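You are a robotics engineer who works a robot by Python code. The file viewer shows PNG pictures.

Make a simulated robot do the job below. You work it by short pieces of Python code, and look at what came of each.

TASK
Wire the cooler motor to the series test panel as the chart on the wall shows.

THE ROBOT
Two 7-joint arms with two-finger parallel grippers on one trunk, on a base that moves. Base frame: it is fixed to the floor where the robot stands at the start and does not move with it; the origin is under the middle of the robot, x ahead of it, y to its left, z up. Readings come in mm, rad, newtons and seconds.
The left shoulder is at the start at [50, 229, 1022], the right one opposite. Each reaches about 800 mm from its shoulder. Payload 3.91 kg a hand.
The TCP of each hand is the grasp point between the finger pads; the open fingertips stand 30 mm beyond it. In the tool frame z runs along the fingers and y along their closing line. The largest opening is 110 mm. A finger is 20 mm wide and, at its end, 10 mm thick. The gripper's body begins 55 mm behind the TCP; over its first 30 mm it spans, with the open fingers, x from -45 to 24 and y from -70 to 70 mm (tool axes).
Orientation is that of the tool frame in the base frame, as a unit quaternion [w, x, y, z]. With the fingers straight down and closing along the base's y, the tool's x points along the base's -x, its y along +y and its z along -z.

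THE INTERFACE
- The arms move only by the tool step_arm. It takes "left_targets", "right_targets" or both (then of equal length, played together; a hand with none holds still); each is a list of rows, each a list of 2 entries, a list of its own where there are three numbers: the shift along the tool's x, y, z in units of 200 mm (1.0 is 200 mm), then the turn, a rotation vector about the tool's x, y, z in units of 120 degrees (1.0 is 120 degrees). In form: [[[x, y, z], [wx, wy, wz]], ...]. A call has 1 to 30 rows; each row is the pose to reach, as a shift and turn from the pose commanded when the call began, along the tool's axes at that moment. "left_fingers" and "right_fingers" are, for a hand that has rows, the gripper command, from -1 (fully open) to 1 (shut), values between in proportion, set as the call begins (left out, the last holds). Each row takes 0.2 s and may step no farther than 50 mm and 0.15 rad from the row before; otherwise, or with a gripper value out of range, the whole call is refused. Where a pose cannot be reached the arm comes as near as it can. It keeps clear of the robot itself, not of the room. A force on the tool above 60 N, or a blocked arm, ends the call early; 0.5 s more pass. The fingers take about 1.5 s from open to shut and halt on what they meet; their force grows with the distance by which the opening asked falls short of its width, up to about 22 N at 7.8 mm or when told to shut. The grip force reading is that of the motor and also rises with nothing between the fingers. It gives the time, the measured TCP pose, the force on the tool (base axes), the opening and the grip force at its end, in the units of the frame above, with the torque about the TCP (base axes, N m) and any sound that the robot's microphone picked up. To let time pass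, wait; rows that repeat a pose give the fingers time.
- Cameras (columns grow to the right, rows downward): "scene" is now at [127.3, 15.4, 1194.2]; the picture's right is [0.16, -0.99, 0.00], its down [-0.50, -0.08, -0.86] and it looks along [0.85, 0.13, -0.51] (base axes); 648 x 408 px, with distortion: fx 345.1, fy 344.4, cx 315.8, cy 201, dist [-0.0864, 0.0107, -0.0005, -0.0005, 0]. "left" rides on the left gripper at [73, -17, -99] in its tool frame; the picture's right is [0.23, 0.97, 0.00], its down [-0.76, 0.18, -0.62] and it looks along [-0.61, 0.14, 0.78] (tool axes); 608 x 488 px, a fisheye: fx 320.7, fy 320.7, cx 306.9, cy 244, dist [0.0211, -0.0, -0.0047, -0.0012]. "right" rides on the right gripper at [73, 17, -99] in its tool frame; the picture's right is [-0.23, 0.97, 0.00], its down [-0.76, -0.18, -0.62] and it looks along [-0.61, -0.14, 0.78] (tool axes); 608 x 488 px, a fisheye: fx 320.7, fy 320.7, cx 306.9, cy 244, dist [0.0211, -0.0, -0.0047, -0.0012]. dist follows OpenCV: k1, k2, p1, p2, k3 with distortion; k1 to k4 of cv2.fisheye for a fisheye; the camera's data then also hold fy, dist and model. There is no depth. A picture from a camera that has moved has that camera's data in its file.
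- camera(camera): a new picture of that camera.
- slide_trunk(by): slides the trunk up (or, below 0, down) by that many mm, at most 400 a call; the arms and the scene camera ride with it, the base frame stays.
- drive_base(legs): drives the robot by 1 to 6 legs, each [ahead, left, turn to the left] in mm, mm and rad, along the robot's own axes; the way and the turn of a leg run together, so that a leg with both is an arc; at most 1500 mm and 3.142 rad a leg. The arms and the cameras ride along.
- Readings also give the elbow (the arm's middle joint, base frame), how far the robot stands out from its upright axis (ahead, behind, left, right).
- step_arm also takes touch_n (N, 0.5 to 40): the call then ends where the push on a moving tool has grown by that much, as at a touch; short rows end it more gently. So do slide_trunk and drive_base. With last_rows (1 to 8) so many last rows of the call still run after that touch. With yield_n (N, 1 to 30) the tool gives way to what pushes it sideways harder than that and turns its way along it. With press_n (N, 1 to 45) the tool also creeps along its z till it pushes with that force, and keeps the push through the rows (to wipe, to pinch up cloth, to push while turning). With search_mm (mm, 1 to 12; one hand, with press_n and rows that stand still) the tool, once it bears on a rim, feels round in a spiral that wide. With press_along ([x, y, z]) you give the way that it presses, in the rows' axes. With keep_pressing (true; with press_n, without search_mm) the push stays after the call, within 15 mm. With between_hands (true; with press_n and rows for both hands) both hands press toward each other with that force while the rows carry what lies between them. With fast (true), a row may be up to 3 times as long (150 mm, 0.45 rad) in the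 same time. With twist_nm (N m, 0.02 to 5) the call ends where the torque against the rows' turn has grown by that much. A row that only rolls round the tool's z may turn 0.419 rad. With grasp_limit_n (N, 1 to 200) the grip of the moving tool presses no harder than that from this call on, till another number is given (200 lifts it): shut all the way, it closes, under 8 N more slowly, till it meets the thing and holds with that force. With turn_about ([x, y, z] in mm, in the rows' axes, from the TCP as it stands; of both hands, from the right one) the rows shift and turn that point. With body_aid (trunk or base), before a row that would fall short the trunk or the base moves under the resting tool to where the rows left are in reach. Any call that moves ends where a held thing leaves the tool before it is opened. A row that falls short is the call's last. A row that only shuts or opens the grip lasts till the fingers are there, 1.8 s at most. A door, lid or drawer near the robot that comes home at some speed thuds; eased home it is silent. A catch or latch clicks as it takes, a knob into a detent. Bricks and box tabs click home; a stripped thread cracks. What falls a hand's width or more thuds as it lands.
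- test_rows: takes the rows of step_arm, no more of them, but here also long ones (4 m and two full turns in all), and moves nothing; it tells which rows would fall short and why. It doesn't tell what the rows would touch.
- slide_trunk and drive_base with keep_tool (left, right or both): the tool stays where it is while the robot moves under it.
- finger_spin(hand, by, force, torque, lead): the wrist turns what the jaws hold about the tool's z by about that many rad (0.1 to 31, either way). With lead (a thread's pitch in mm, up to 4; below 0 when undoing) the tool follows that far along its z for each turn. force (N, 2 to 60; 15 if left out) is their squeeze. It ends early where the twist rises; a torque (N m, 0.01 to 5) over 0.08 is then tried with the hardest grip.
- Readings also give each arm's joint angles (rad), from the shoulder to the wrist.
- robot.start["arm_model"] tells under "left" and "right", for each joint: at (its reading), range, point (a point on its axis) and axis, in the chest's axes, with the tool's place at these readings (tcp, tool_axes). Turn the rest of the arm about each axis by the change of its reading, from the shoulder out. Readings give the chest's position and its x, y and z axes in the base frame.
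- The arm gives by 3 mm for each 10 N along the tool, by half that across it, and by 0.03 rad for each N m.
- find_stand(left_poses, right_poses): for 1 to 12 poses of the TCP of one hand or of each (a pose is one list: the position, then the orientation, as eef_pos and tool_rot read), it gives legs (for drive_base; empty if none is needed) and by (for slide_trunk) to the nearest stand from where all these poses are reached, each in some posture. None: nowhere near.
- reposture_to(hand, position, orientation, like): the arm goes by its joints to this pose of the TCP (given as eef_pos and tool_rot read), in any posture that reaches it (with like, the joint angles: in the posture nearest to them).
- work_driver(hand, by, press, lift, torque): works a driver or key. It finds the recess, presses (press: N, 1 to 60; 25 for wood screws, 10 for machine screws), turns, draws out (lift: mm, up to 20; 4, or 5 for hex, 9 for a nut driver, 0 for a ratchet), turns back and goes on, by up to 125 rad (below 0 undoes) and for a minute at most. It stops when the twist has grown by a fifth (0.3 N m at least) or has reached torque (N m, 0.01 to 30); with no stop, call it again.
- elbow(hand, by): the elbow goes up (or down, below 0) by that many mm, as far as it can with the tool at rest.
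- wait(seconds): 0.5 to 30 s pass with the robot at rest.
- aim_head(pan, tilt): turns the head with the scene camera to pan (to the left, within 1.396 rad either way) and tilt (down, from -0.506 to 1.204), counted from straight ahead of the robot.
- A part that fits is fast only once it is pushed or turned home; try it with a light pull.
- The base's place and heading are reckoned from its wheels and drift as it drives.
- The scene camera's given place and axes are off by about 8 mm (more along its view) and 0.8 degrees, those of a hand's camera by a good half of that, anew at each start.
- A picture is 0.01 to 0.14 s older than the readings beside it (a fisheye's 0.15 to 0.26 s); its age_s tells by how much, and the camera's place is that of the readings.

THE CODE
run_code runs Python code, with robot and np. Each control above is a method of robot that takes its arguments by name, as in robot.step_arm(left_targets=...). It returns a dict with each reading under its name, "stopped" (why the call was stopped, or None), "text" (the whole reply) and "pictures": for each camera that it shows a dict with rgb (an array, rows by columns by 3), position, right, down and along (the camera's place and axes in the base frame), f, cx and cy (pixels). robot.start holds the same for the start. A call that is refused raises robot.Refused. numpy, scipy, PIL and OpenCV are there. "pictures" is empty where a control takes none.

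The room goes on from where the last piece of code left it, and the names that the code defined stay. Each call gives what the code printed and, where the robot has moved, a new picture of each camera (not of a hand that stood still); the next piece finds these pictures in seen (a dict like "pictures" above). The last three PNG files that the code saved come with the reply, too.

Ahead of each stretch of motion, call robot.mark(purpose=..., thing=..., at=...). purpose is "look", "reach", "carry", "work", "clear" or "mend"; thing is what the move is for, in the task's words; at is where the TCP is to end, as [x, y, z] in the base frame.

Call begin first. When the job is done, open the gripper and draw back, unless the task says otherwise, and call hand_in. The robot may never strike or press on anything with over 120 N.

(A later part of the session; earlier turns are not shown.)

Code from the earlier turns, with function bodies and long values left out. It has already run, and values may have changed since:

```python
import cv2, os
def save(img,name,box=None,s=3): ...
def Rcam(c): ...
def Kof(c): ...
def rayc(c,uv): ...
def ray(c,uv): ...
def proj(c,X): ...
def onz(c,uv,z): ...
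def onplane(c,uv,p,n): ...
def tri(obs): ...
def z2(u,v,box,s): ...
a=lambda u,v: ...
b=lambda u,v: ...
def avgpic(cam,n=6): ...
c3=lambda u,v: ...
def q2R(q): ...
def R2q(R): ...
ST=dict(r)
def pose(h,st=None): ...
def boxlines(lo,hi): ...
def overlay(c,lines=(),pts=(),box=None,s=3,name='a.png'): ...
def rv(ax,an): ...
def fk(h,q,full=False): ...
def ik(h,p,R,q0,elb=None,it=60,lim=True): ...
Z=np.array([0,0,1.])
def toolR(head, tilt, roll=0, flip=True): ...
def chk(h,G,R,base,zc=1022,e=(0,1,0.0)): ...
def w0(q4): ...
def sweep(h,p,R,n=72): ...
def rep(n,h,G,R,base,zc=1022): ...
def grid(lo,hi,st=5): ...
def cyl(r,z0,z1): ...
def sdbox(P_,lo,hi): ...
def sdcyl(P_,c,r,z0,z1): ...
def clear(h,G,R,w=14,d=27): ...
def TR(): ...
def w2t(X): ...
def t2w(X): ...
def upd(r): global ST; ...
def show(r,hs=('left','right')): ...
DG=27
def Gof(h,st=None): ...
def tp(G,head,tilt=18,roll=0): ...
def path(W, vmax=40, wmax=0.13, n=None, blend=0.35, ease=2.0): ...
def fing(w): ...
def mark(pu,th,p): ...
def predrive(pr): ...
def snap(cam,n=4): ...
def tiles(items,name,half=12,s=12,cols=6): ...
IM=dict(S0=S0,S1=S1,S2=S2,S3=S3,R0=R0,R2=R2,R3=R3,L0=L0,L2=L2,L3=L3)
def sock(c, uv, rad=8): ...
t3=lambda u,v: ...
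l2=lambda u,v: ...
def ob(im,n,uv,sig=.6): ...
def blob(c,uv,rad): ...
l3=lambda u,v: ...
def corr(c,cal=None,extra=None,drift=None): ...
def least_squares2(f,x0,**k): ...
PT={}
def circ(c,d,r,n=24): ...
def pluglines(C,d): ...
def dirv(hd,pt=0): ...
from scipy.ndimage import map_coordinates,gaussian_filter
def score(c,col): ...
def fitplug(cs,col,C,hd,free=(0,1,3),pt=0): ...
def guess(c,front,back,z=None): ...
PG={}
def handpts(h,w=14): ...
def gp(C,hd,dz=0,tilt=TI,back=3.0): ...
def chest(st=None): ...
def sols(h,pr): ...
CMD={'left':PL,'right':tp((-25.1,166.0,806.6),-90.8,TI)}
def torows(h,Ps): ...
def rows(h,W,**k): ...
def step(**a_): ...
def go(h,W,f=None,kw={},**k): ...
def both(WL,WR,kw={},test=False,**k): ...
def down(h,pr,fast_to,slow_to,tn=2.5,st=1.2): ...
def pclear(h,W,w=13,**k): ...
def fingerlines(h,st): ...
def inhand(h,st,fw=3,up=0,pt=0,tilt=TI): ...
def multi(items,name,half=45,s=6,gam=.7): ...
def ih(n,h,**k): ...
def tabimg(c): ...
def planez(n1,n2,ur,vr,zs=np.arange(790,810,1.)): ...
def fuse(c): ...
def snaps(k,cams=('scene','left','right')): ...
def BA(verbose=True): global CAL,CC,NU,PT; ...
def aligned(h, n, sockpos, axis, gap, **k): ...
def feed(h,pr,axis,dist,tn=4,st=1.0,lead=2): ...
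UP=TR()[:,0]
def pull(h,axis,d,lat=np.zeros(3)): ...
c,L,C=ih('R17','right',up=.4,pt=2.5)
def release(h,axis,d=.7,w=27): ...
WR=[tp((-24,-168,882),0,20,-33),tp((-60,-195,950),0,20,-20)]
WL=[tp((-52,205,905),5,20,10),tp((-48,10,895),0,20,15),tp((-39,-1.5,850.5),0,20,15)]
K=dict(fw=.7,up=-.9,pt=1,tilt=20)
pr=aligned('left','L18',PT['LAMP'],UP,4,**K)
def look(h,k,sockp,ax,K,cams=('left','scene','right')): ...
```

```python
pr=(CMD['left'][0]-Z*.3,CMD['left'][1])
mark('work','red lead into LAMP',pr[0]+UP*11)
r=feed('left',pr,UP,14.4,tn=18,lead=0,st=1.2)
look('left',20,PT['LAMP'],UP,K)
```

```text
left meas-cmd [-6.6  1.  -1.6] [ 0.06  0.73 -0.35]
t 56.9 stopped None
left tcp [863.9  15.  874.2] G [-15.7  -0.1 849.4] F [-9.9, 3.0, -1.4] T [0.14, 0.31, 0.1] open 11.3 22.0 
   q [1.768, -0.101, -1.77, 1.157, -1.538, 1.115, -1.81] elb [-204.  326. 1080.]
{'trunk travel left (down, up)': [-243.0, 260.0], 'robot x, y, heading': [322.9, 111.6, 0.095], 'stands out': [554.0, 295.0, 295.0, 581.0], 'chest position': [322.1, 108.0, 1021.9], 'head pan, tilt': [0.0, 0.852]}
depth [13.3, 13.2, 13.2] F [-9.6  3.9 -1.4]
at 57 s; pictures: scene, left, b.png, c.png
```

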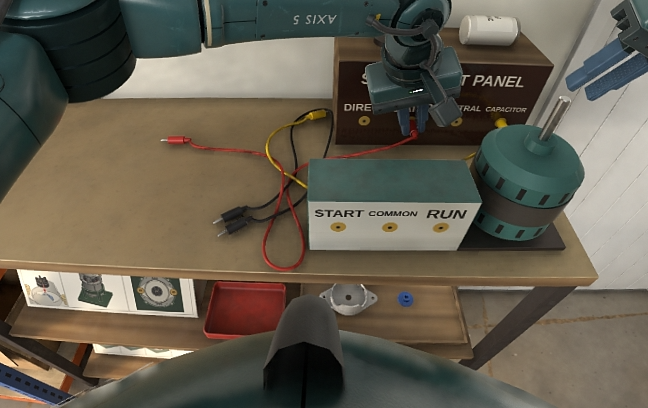

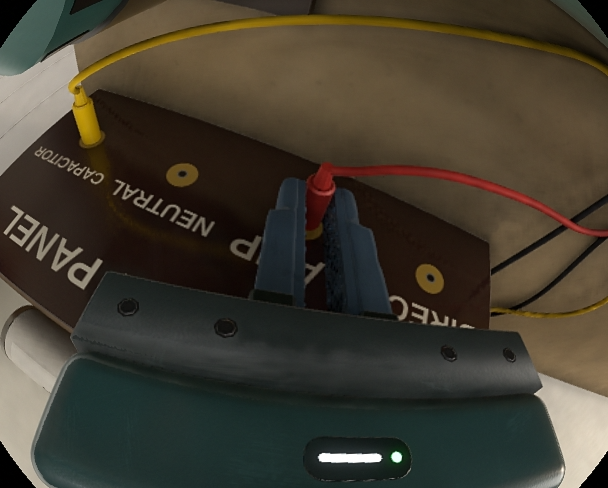

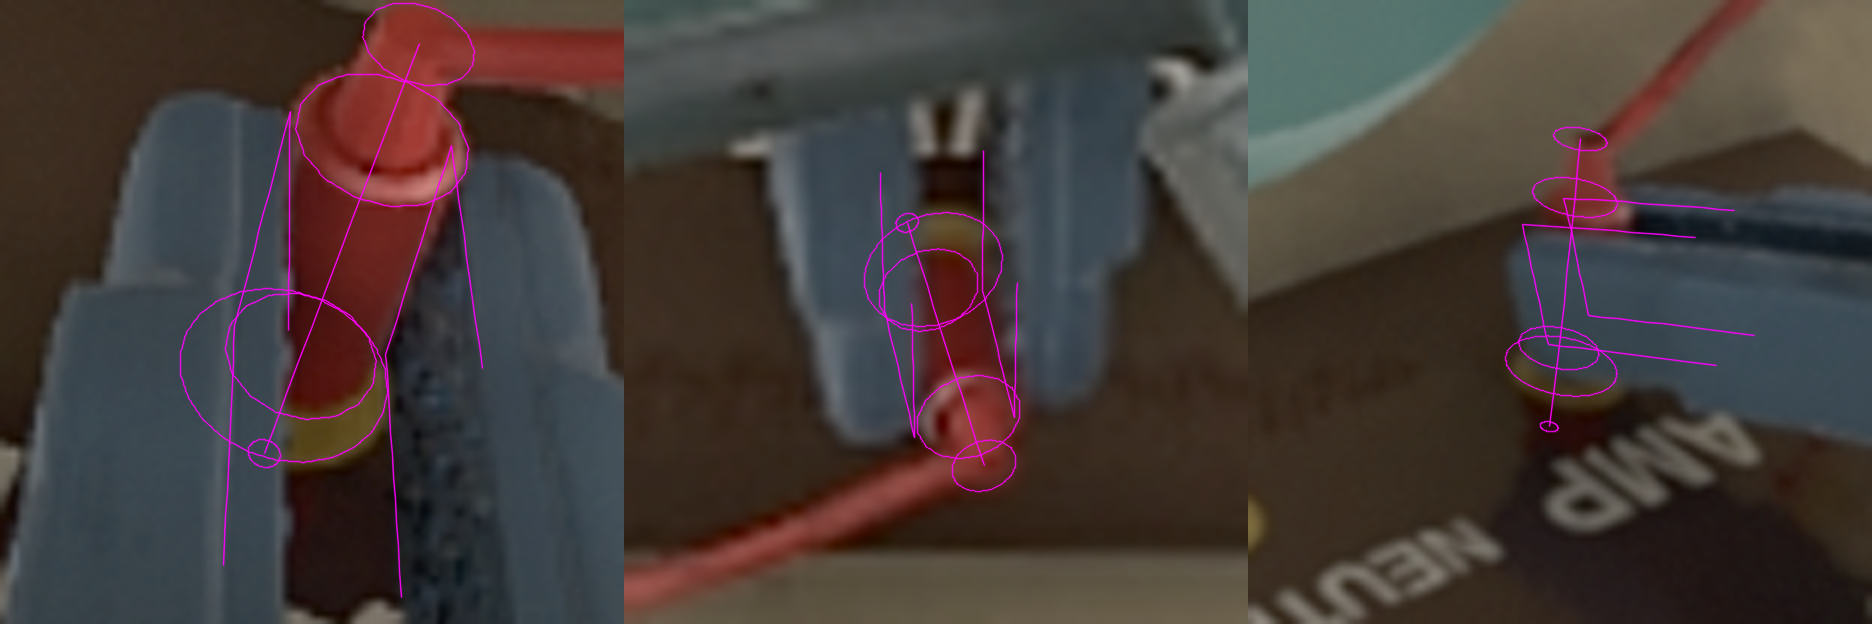

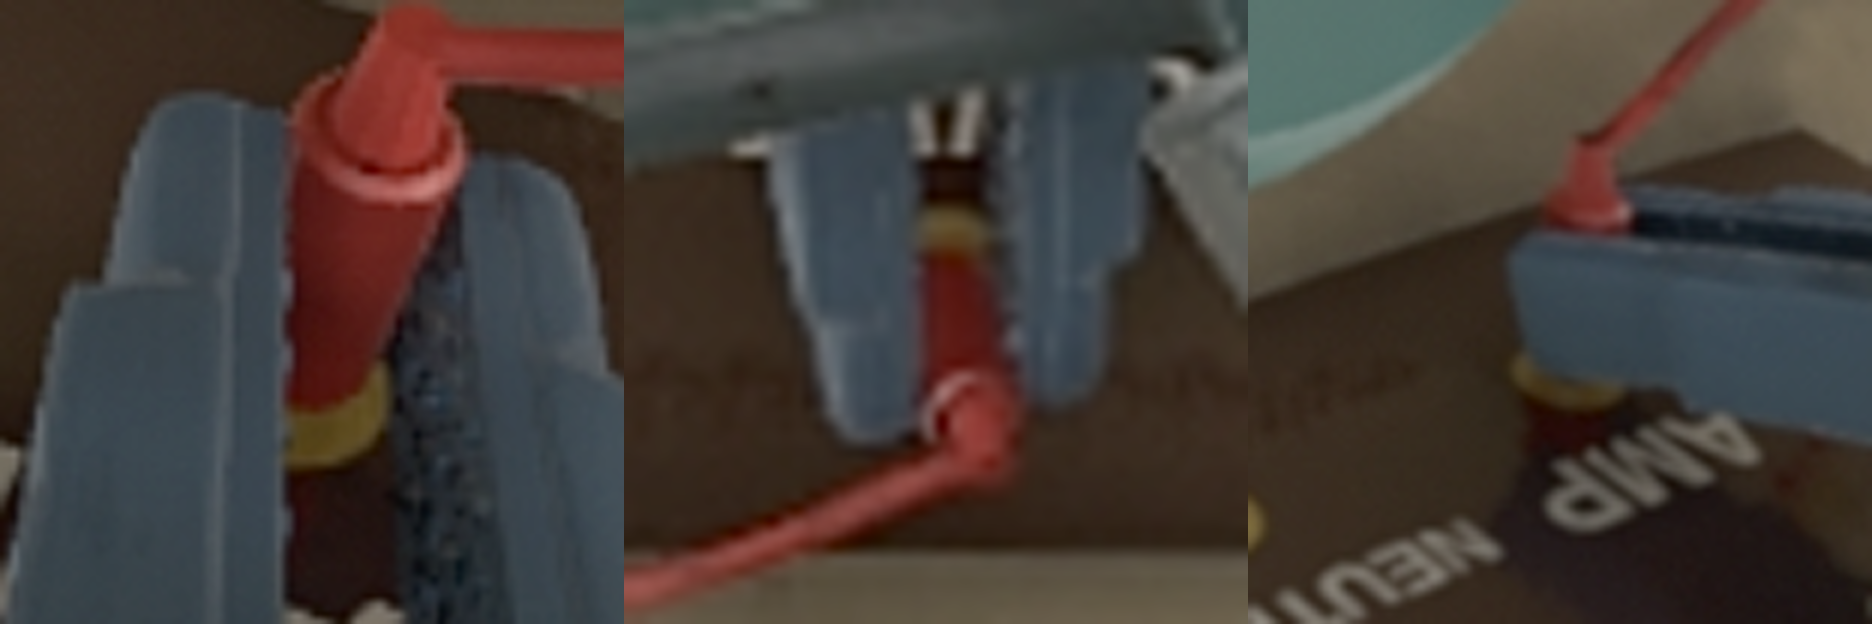

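```python
pr=(CMD['left'][0]+TR()[:,1]*.3,CMD['left'][1])
r=feed('left',pr,UP,4,tn=10,lead=0,st=1.0)
look('left',21,PT['LAMP'],UP,K)
```

```text
left meas-cmd [-7.4  0.4 -0.2] [ 0.02  0.39 -0.19]
t 58.2 stopped None
left tcp [867.1  14.9 875.6] G [-12.4  -0.5 850.9] F [-12.7, -0.3, -3.1] T [0.06, -0.04, 0.14] open 11.3 22.2 
   q [1.766, -0.103, -1.77, 1.148, -1.543, 1.11, -1.815] elb [-200.  325. 1081.]
{'trunk travel left (down, up)': [-243.0, 260.0], 'robot x, y, heading': [322.9, 111.6, 0.095], 'stands out': [557.0, 295.0, 295.0, 581.0], 'chest position': [322.0, 107.9, 1021.8], 'head pan, tilt': [0.0, 0.852]}
depth [17.1, 16.6, 16.6] F [-12.7   0.8  -3.1]
at 58 s; pictures: scene, left, b.png, c.png
```

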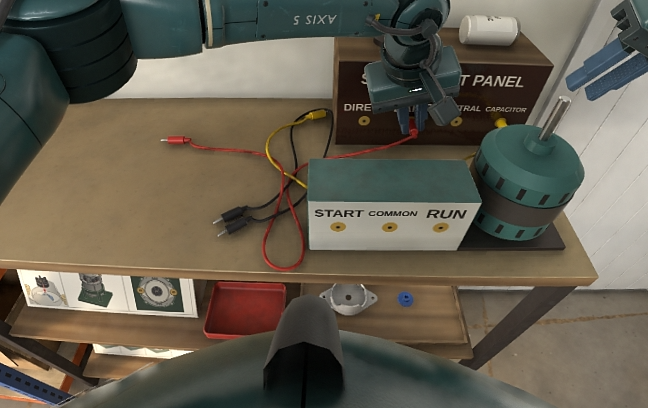

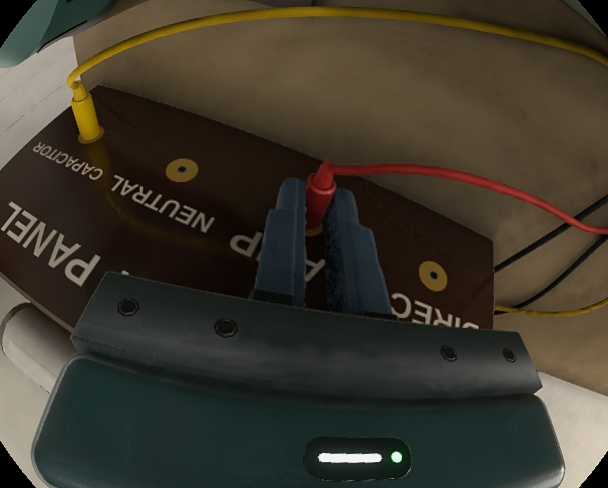

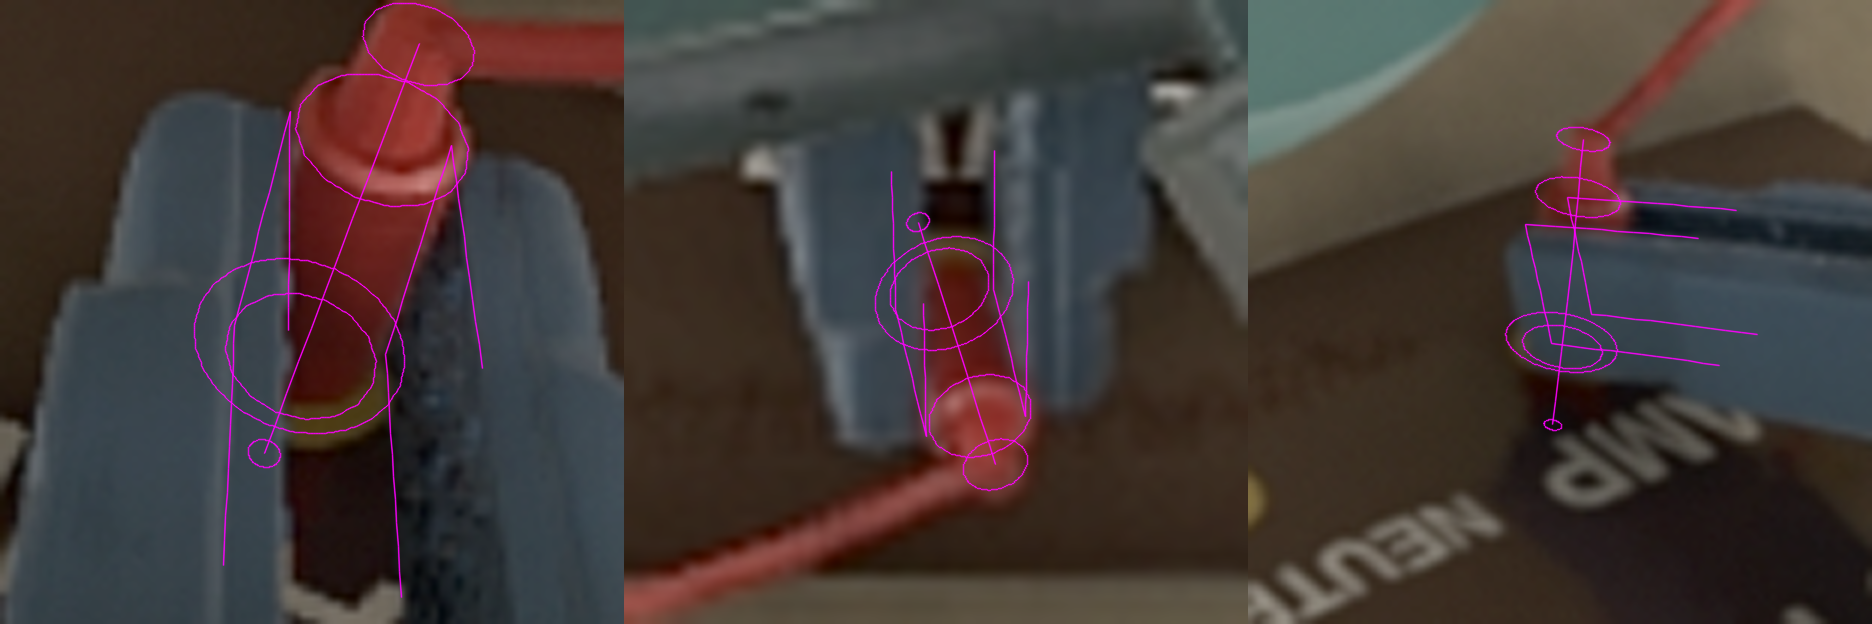

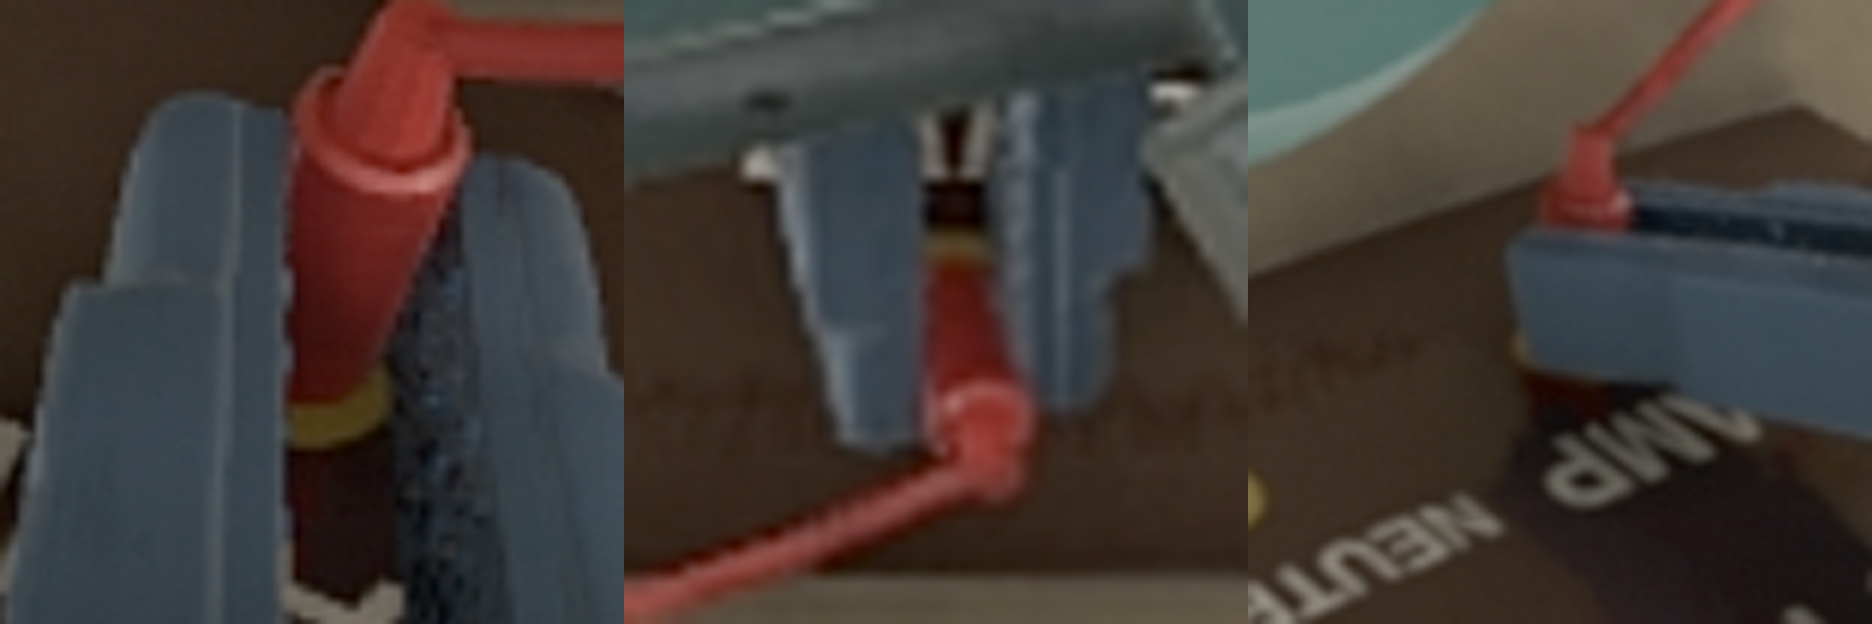

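```python
st=IM['L21']['st'];C,d=inhand('left',st,fw=-.3,up=-1,tilt=20);print(w2t(C),w2t(PT['LAMP']))
Ct=np.array([w2t(C)[0],-1.0,850.0]);upv=np.array([0,np.sin(np.radians(15)),np.cos(np.radians(15))])
PL=tp(Ct-np.array([4,0,0])-upv*3,0,23,15);pclear('left',[PL],20)
mark('mend','red lead into LAMP',PL[0])
p,R=CMD['left'];step(left_targets=torows('left',[(p-UP*4,R),(p-UP*7.3,R)]))
release('left',UP,0,20)
go('left',[PL],n=3)
look('left',22,PT['LAMP'],UP,dict(fw=4,up=3,tilt=23))
```

```text
[-12.146  -0.723 849.799] [  0.988  -1.09  850.004]
left [(-8, ('bump', 'panel')), (-5, ('fing', 'panel')), (10, ('body', 'panel')), (13, ('bump', 'lamp'))]
left meas-cmd [-0.1  0.5 -0.5] [-0.    0.07 -0.04]
t 58.9 stopped None
left tcp [867.1  15.  875.3] G [-12.2  -0.4 850.6] F [2.4, -0.8, -0.9] T [0.01, -0.03, 0.01] open 11.3 21.5 
   q [1.77, -0.096, -1.773, 1.166, -1.553, 1.103, -1.798] elb [-204.  328. 1081.]
{'trunk travel left (down, up)': [-243.0, 260.0], 'robot x, y, heading': [323.2, 111.6, 0.095], 'stands out': [556.0, 295.0, 295.0, 581.0], 'chest position': [323.4, 107.0, 1023.3], 'head pan, tilt': [0.0, 0.852]}
left meas-cmd [-1.2  0.9  0.2] [-0.34 -0.07 -0.19]
t 59.4 stopped None
left tcp [866.   15.4 876. ] G [-13.2  -0.  851.4] F [0.0, 0.4, 0.7] T [-0.01, -0.01, 0.01] open 20.4 0.0 
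   q [1.773, -0.094, -1.772, 1.175, -1.555, 1.103, -1.791] elb [-203.  327. 1082.]
{'trunk travel left (down, up)': [-243.0, 260.0], 'robot x, y, heading': [322.9, 111.6, 0.095], 'stands out': [554.0, 295.0, 295.0, 581.0], 'chest position': [323.4, 107.3, 1022.7], 'head pan, tilt': [0.0, 0.852]}
left meas-cmd [-1.7  0.8  0.2] [-0.14 -0.09  0.02]
t 60.4 stopped None
left tcp [859.8  13.6 871.3] G [-17.8  -1.  847.3] F [1.6, 0.0, -0.3] T [-0.01, 0.0, 0.03] open 20.4 0.1 
   q [1.794, -0.086, -1.812, 1.258, -1.637, 1.061, -1.676] elb [-200.  332. 1086.]
{'trunk travel left (down, up)': [-243.0, 260.0], 'robot x, y, heading': [322.9, 111.6, 0.095], 'stands out': [546.0, 295.0, 295.0, 581.0], 'chest position': [323.4, 107.3, 1022.7], 'head pan, tilt': [0.0, 0.852]}
depth [14.2, 14.4, 14.4] F [ 1.6 -0.1 -0.3]
at 60 s; pictures: scene, left, b.png, c.png
```

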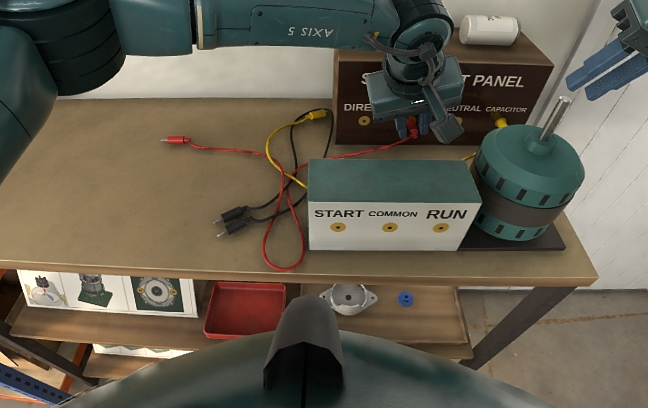

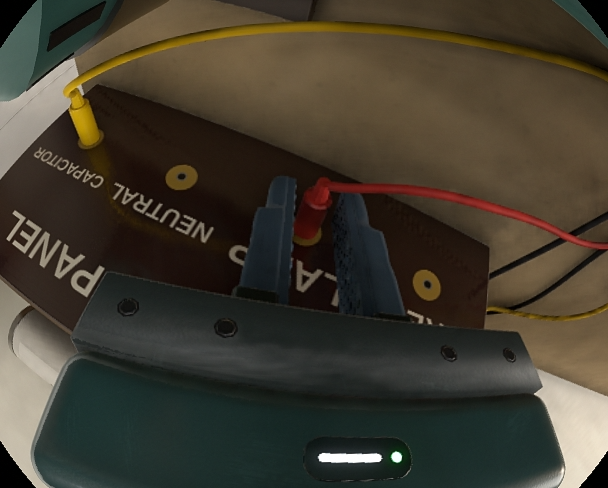

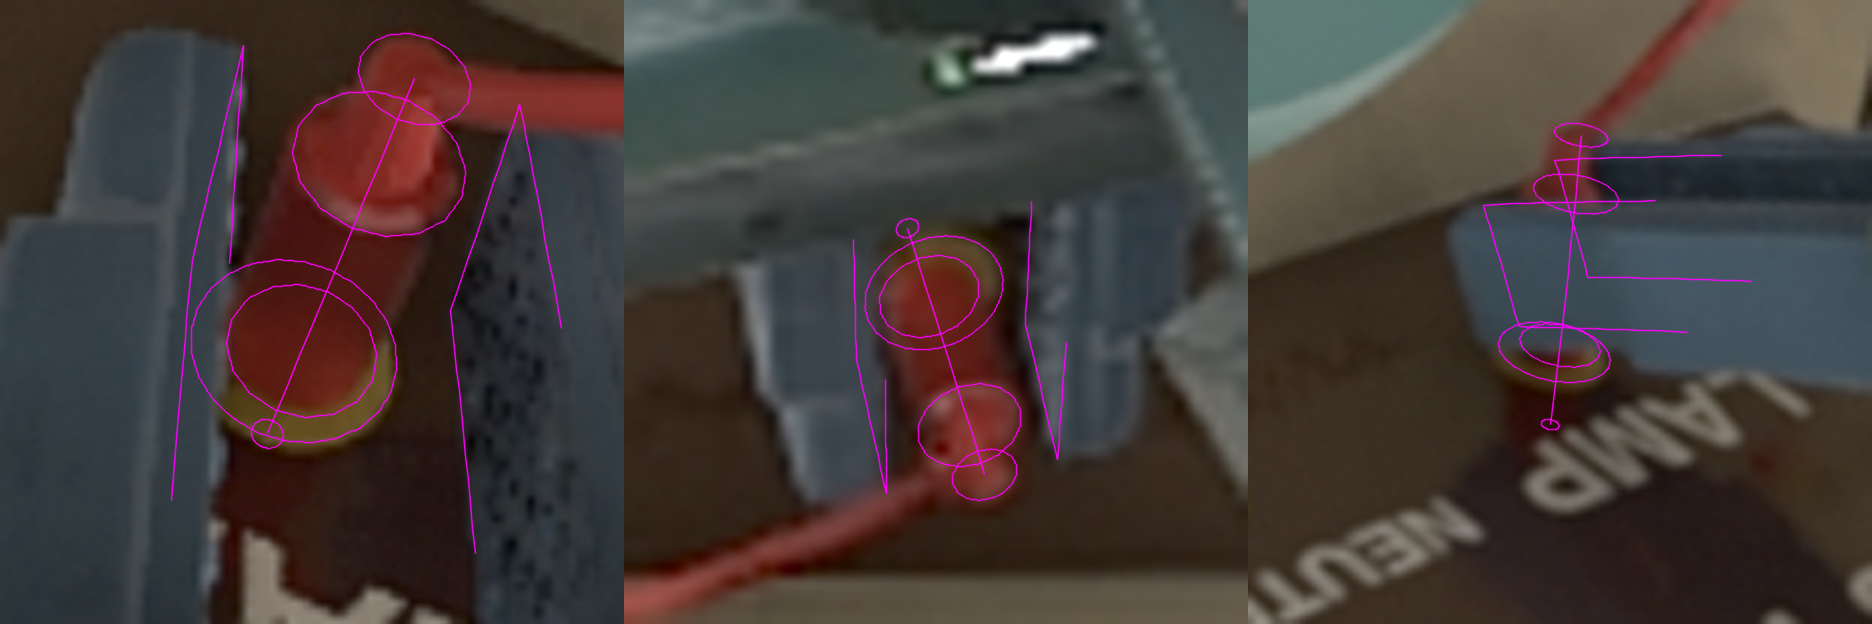

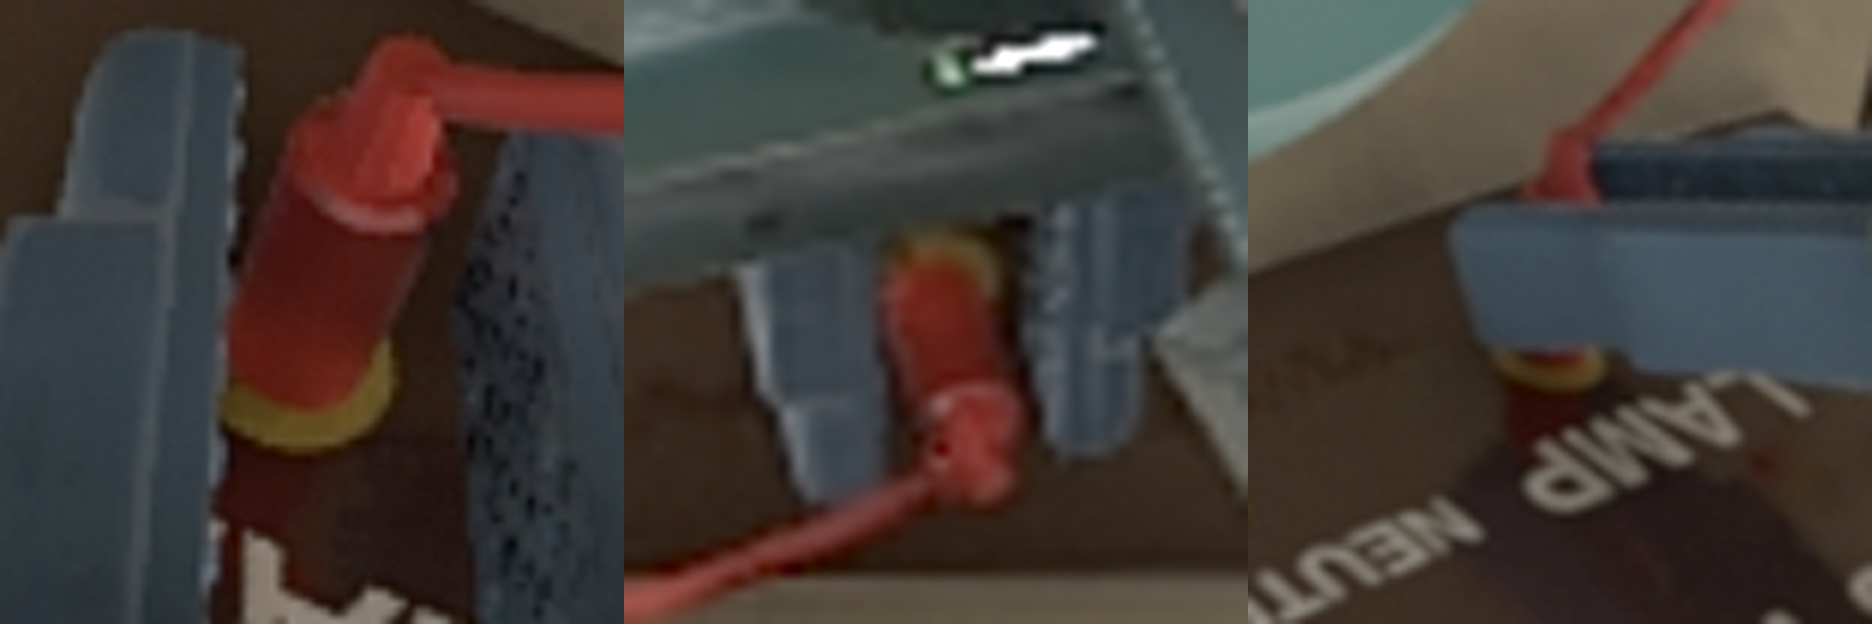

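```python
mark('work','red lead into LAMP',CMD['left'][0]+UP*2)
step(left_targets=torows('left',[CMD['left']]),left_fingers=1)
r=feed('left',CMD['left'],UP,10.5,tn=17,lead=0,st=1.5)
look('left',23,PT['LAMP'],UP,dict(fw=4,up=3,tilt=23))
```

```text
left meas-cmd [-1.4  2.1  0.3] [-0.23  0.01 -0.13]
t 61.0 stopped None
left tcp [860.   14.9 871.4] G [-17.6   0.2 847.4] F [-0.2, 0.9, 0.6] T [-0.03, -0.01, -0.02] open 11.7 22.2 
   q [1.792, -0.086, -1.812, 1.258, -1.639, 1.059, -1.676] elb [-200.  332. 1086.]
{'trunk travel left (down, up)': [-243.0, 260.0], 'robot x, y, heading': [322.9, 111.6, 0.095], 'stands out': [546.0, 295.0, 295.0, 581.0], 'chest position': [323.4, 107.2, 1022.7], 'head pan, tilt': [0.0, 0.852]}
left meas-cmd [ 0.   1.4 -0. ] [ 0.13  0.47 -0.12]
t 63.2 stopped stopped in row 7 (left hand): the force on the tool changed by as much as was asked; the commanded pose now lies on the row's line, as far along as the tool got
left tcp [862.1  14.4 871.1] G [-15.7  -0.3 847. ] F [-2.6, 0.4, 1.7] T [-0.03, 0.0, 0.02] open 11.7 22.5 
   q [1.787, -0.093, -1.806, 1.236, -1.625, 1.07, -1.7] elb [-206.  330. 1084.]
{'trunk travel left (down, up)': [-243.0, 260.0], 'robot x, y, heading': [323.0, 111.6, 0.095], 'stands out': [548.0, 295.0, 295.0, 581.0], 'chest position': [323.2, 107.3, 1022.7], 'head pan, tilt': [0.0, 0.852], 'heard': 'snap', 'stopped in row 7 (left hand)': "the force on the tool changed by as much as was asked; the commanded pose now lies on the row's line, as far along as the tool got"}
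depth [16.6, 16.6, 16.6] F [-2.6  0.6  1.7]
at 63 s; pictures: scene, left, b.png, c.png
```

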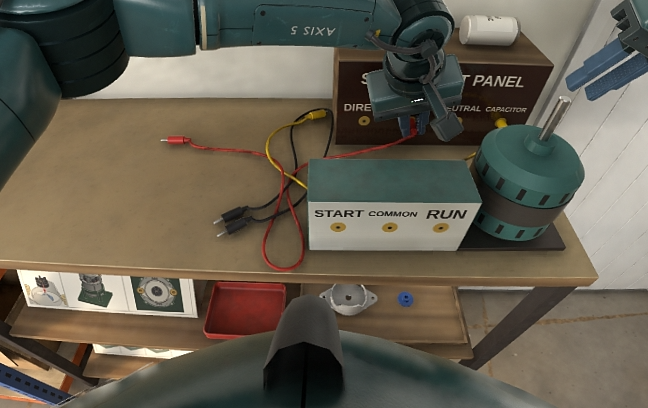

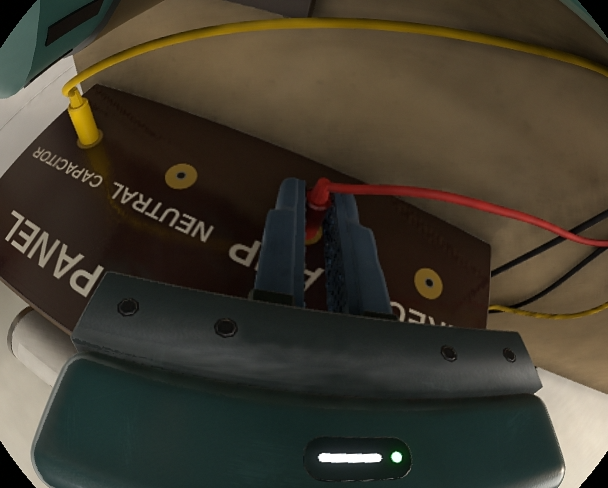

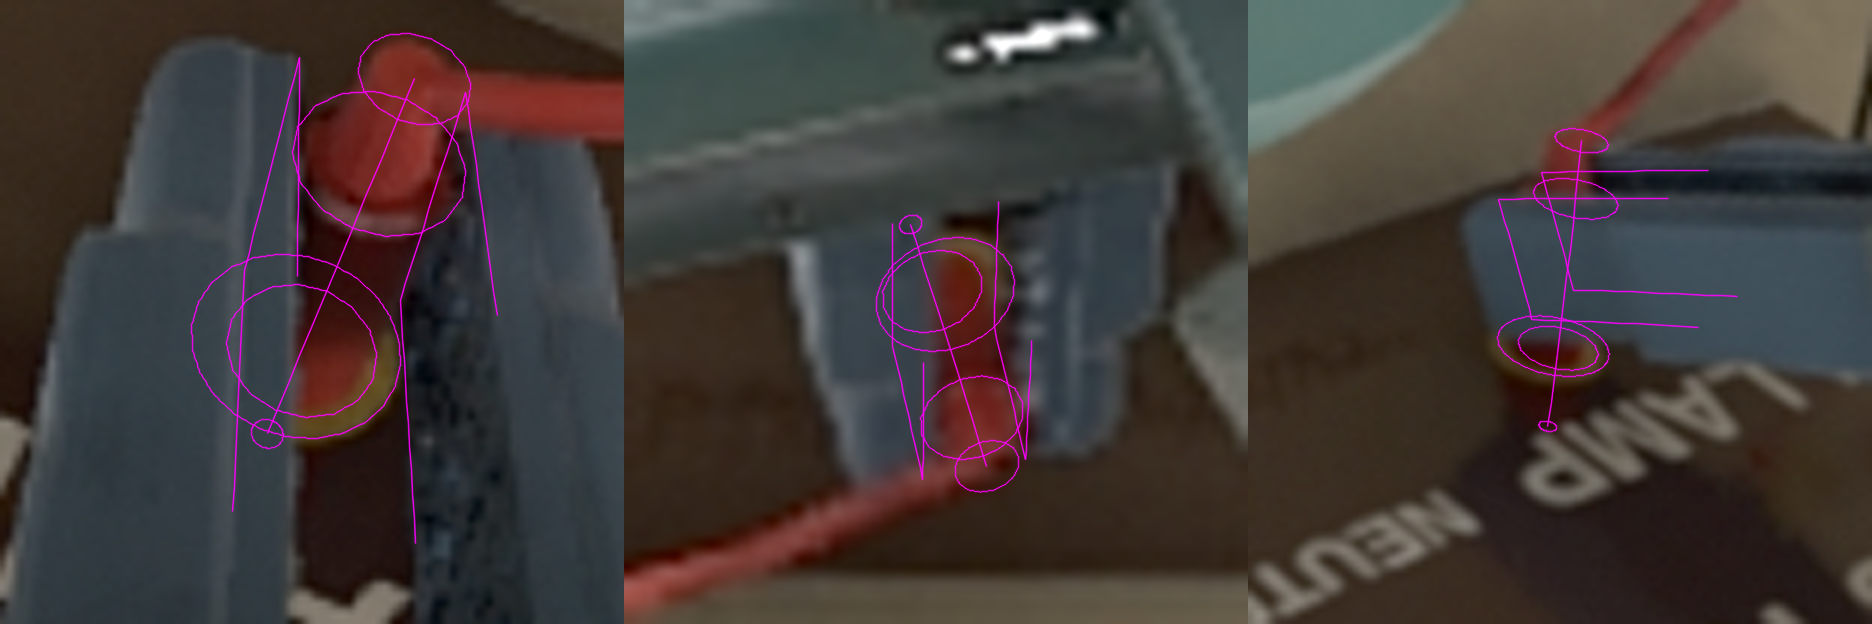

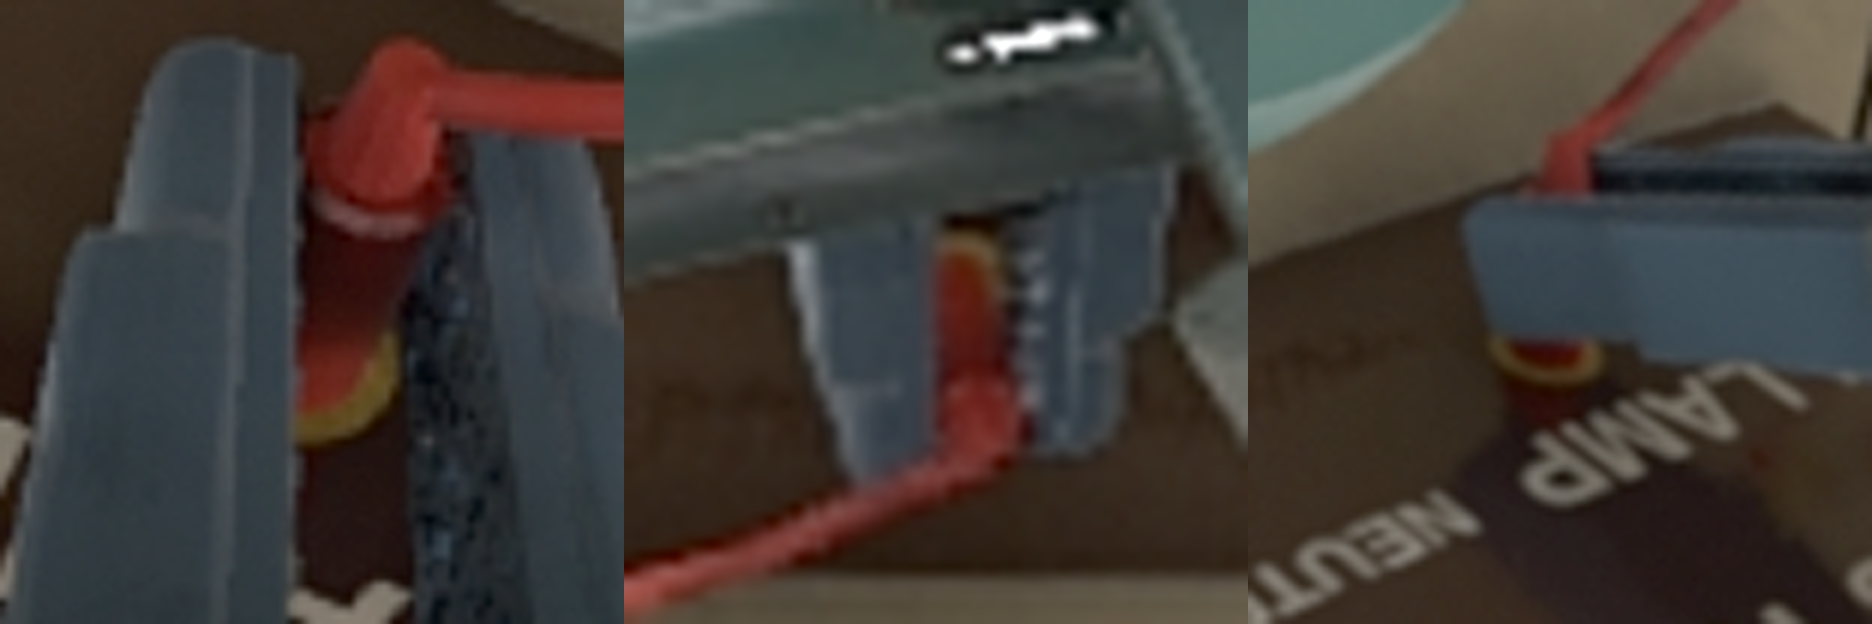

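```python
mark('work','red lead, light pull',CMD['left'][0]-UP*2.8)
r=pull('left',UP,2.8)
S,Lc=snaps(24,('scene','left'));ZP=806.2
s4=lambda u,v:z2(u,v,(100,0),4)
def score(c,col):
    im=c['rgb'].astype(float);R_,G_,B_=im[...,0],im[...,1],im[...,2]
    if col=='y':s=((R_+G_)/2-B_)/((R_+G_)/2+B_+10);s=(s-.22)/.3
    elif col=='r':s=(R_-G_)/(R_+G_+10);s=(s-.12)/.35
    else:
        bg=cv2.morphologyEx(gaussian_filter(R_,1),cv2.MORPH_CLOSE,np.ones((41,41)));s=(.8-R_/(bg+1))/.4
    return gaussian_filter(np.clip(s,0,1),.5)
for n,col,f_,b_ in [('R1','r',(270,560),(338,560)),('Y2','y',(905,452),(848,465)),('B1','k',(490,874),(555,843)),('B2','k',(508,922),(575,885))]:
    PG[n]=fitplug([S],col,*guess(S,s4(*f_),s4(*b_)))
L=sum([pluglines(PG[n][0],dirv(PG[n][1])) for n in('R1','Y2','B1','B2')],[])
overlay(S,L,[],(150,90,380,280),7,'a.png')
c,L,C=ih('L24','left',fw=4,up=3,tilt=23);multi([(CC['L23'],[],C+UP*10),(c,[],C+UP*10)],'b.png',52,6)
```

```text
left meas-cmd [ 2.8  1.4 -0.1] [-0.09  0.25 -0.14]
t 64.3 stopped None
left tcp [862.1  14.4 871. ] G [-15.6  -0.4 847. ] F [2.4, 0.1, 0.9] T [-0.01, -0.03, 0.0] open 11.7 21.9 
   q [1.789, -0.091, -1.806, 1.241, -1.628, 1.068, -1.695] elb [-206.  331. 1084.]
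{'trunk travel left (down, up)': [-243.0, 260.0], 'robot x, y, heading': [323.0, 111.6, 0.095], 'stands out': [548.0, 295.0, 295.0, 581.0], 'chest position': [323.6, 107.2, 1022.7], 'head pan, tilt': [0.0, 0.852]}
F table [ 2.4 -0.1  0.9]
r C [ 12.  384.3 806.2] hd 88.9 pt 0.0 r,L [ 6.5 27.5] cost -0.7
y C [ 80.7 143.1 806.2] hd -63.8 pt 0.0 r,L [ 6.5 27.5] cost -0.53
k C [-151.8  260.8  806.2] hd 123.3 pt 0.0 r,L [ 6.5 27.5] cost -0.44
k C [-172.5  252.2  806.2] hd 119.8 pt 0.0 r,L [ 6.5 27.5] cost -0.29
at 64 s; pictures: scene, a.png, b.png
```

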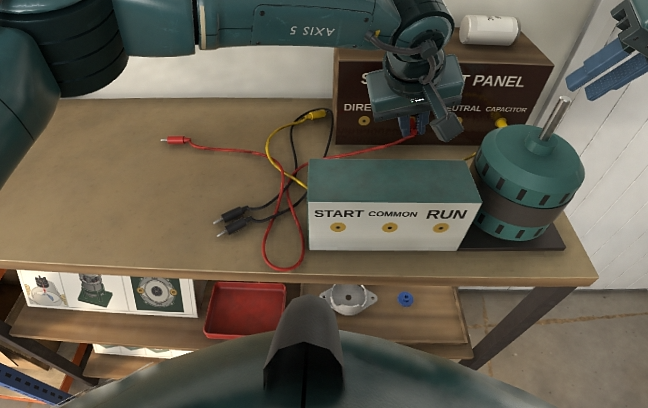

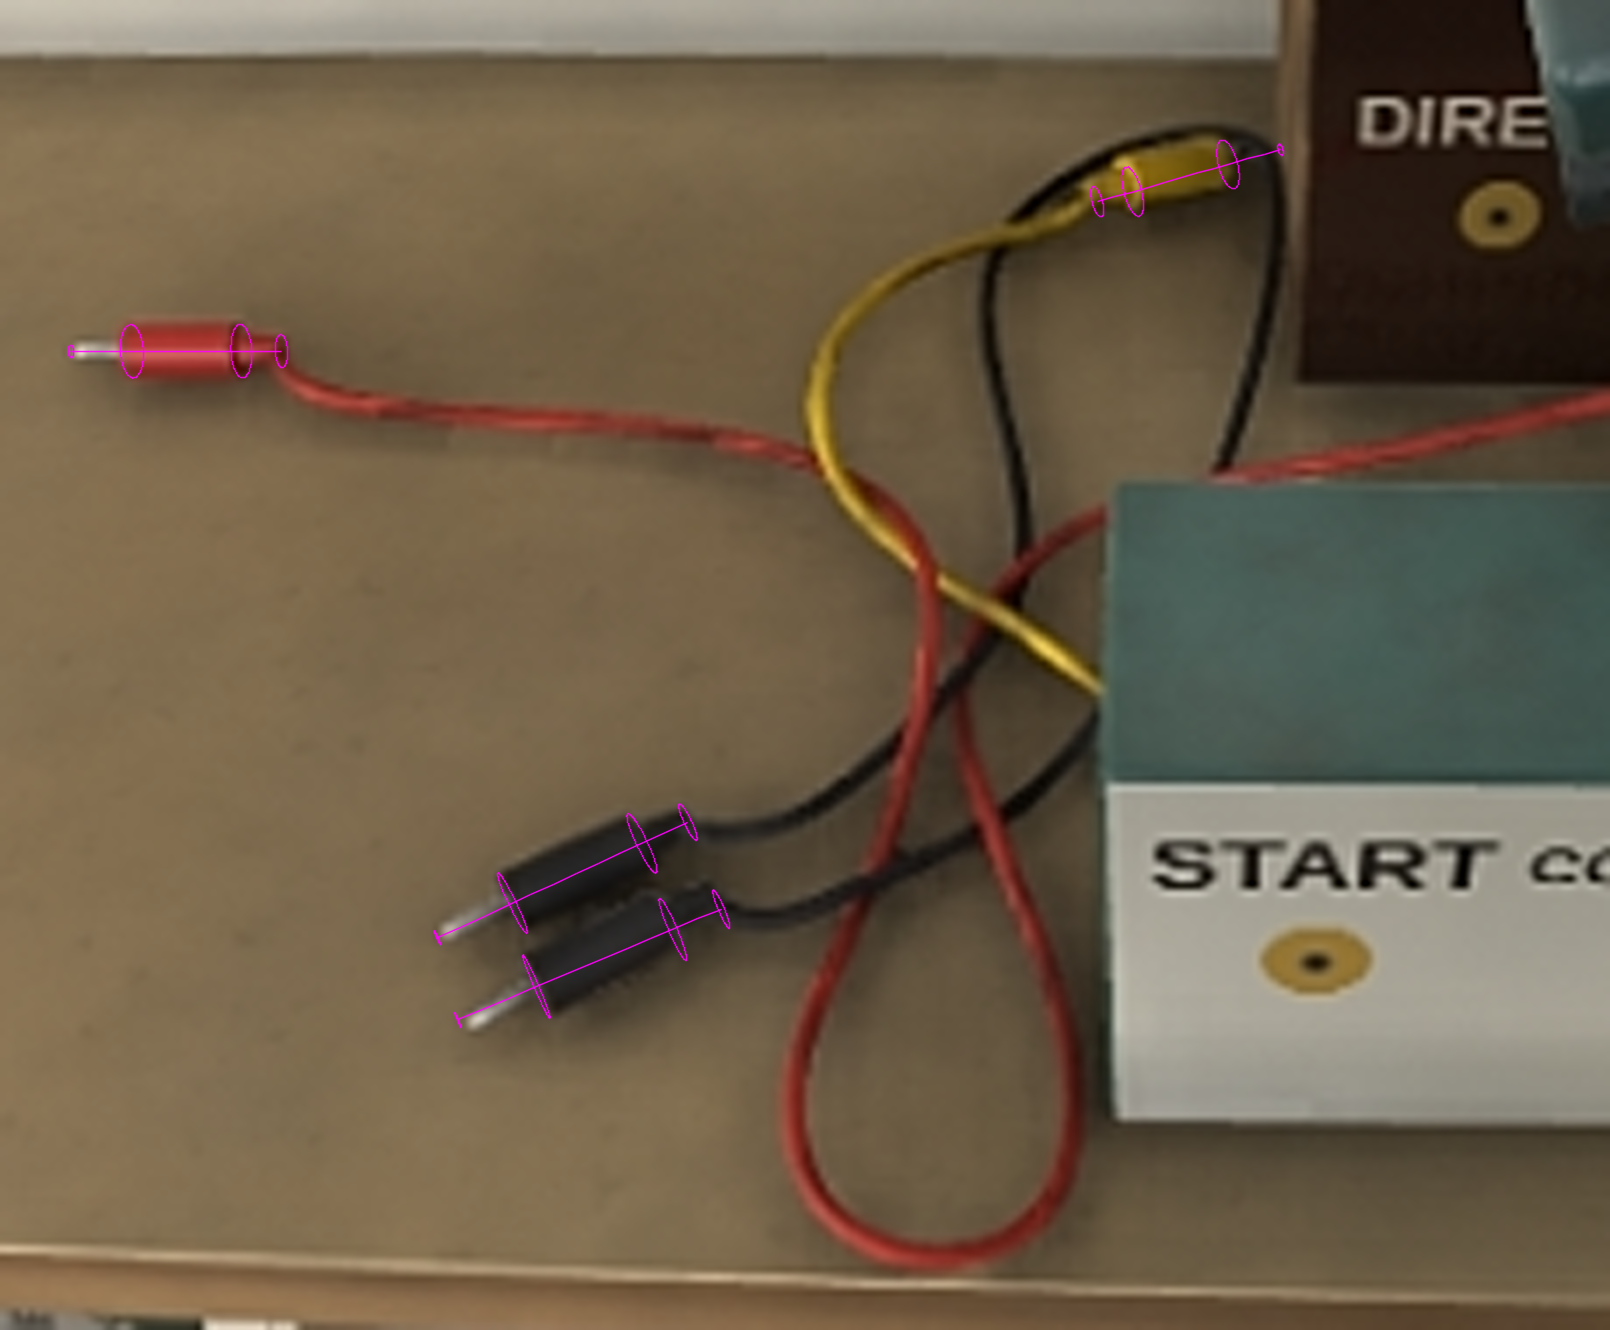

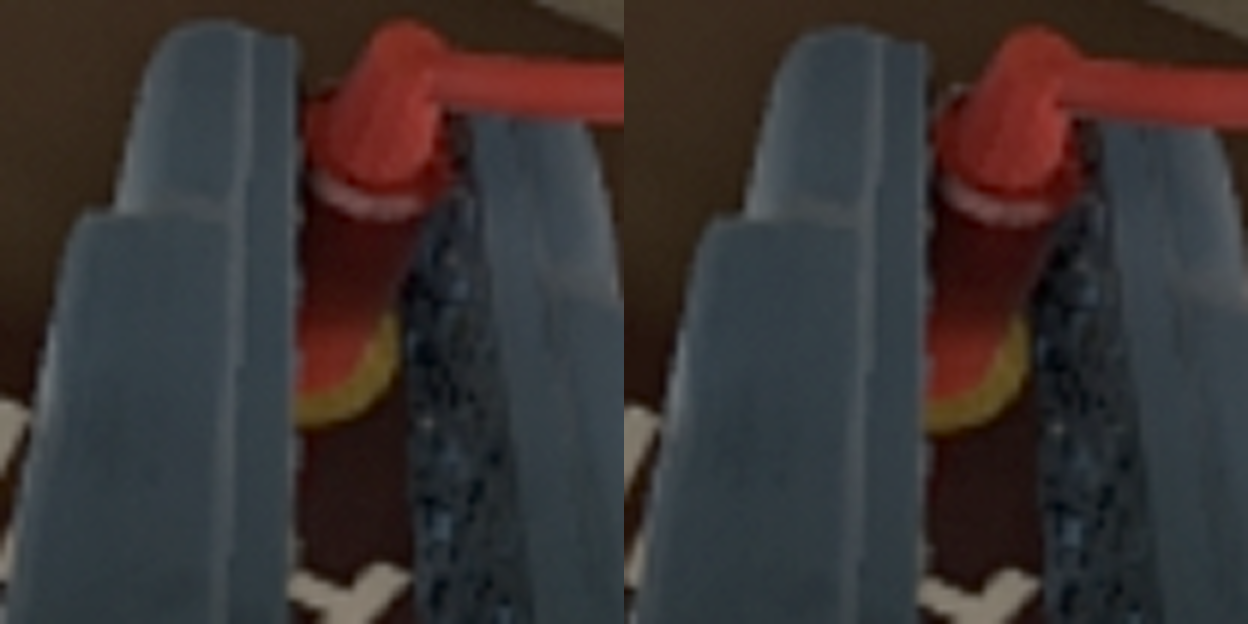

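```python
def pclear(h,W,w=13,**k):
    res={};Ps=path([CMD[h]]+list(W),n=30,**k)
    for p,R in Ps:
        for d,a_,e in clear(h,w2t(p+R[:,2]*DG),TR().T@R,w):
            if (a_,e) not in(('fing','panel'),): res[(a_,e)]=min(res.get((a_,e),999),d)
    o=sorted([(d,k) for k,d in res.items()])[:4];print(h,o);return o[0][0]
C,hd,_=PG['B1'];side=dirv(hd-np.pi/2)
PL=gp(C+side*3,hd,dz=22,tilt=19.5,back=2.7)
WL=[tp((-24,10,890),0,23,15),tp((-95,160,925),62,20,5),gp(C+side*3,hd,dz=70,tilt=19.5,back=2.7),PL]
if pclear('left',WL,20)>4:
    mark('clear','red lead',WL[0][0]);release('left',UP,1.3,20)
    mark('reach','black lead',PL[0])
    if go('left',WL,vmax=28,wmax=.13):
        S,Lc=snaps(25,('scene','left'))
        b1=fitplug([Lc],'k',*PG['B1'][:2]);b2=fitplug([Lc],'k',*PG['B2'][:2])
        overlay(Lc,pluglines(b1[0],dirv(b1[1]))+pluglines(b2[0],dirv(b2[1]))+fingerlines('left',Lc['st']),[],(240,80,440,240),7,'a.png')
```

```text
left [(13, ('bump', 'panel')), (23, ('fing', 'box')), (29, ('body', 'box')), (30, ('body', 'panel'))]
left meas-cmd [ 1.5  1.6 -0.1] [-0.09  0.25 -0.14]
t 65.0 stopped None
left tcp [862.1  14.6 871. ] G [-15.6  -0.2 847. ] F [1.3, -0.2, 0.0] T [-0.04, -0.03, -0.01] open 20.0 0.0 
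   q [1.789, -0.091, -1.808, 1.239, -1.628, 1.066, -1.695] elb [-204.  329. 1082.]
{'trunk travel left (down, up)': [-243.0, 260.0], 'robot x, y, heading': [322.9, 111.6, 0.095], 'stands out': [548.0, 295.0, 295.0, 581.0], 'chest position': [323.4, 107.3, 1022.7], 'head pan, tilt': [0.0, 0.852]}
left meas-cmd [ 0.9  0.6 -1.2] [-0.3  -0.16  0.09]
t 69.8 stopped None
left tcp [724.4 250.2 852.5] G [-146.9  260.7  827. ] F [-0.4, 0.7, -0.2] T [0.0, -0.04, -0.04] open 20.0 0.0 
   q [1.97, 0.328, -2.046, 1.695, -1.14, 1.539, 0.202] elb [-228.  460. 1131.]
{'trunk travel left (down, up)': [-243.0, 260.0], 'robot x, y, heading': [322.9, 111.6, 0.095], 'stands out': [511.0, 295.0, 378.0, 581.0], 'chest position': [323.1, 107.6, 1023.5], 'head pan, tilt': [0.0, 0.852]}
k C [-150.5  259.6  806.2] hd 123.5 pt 0.0 r,L [ 6.5 27.5] cost -0.35
k C [-169.3  252.9  806.2] hd 122.7 pt 0.0 r,L [ 6.5 27.5] cost -0.21
at 70 s; pictures: scene, left, a.png
```

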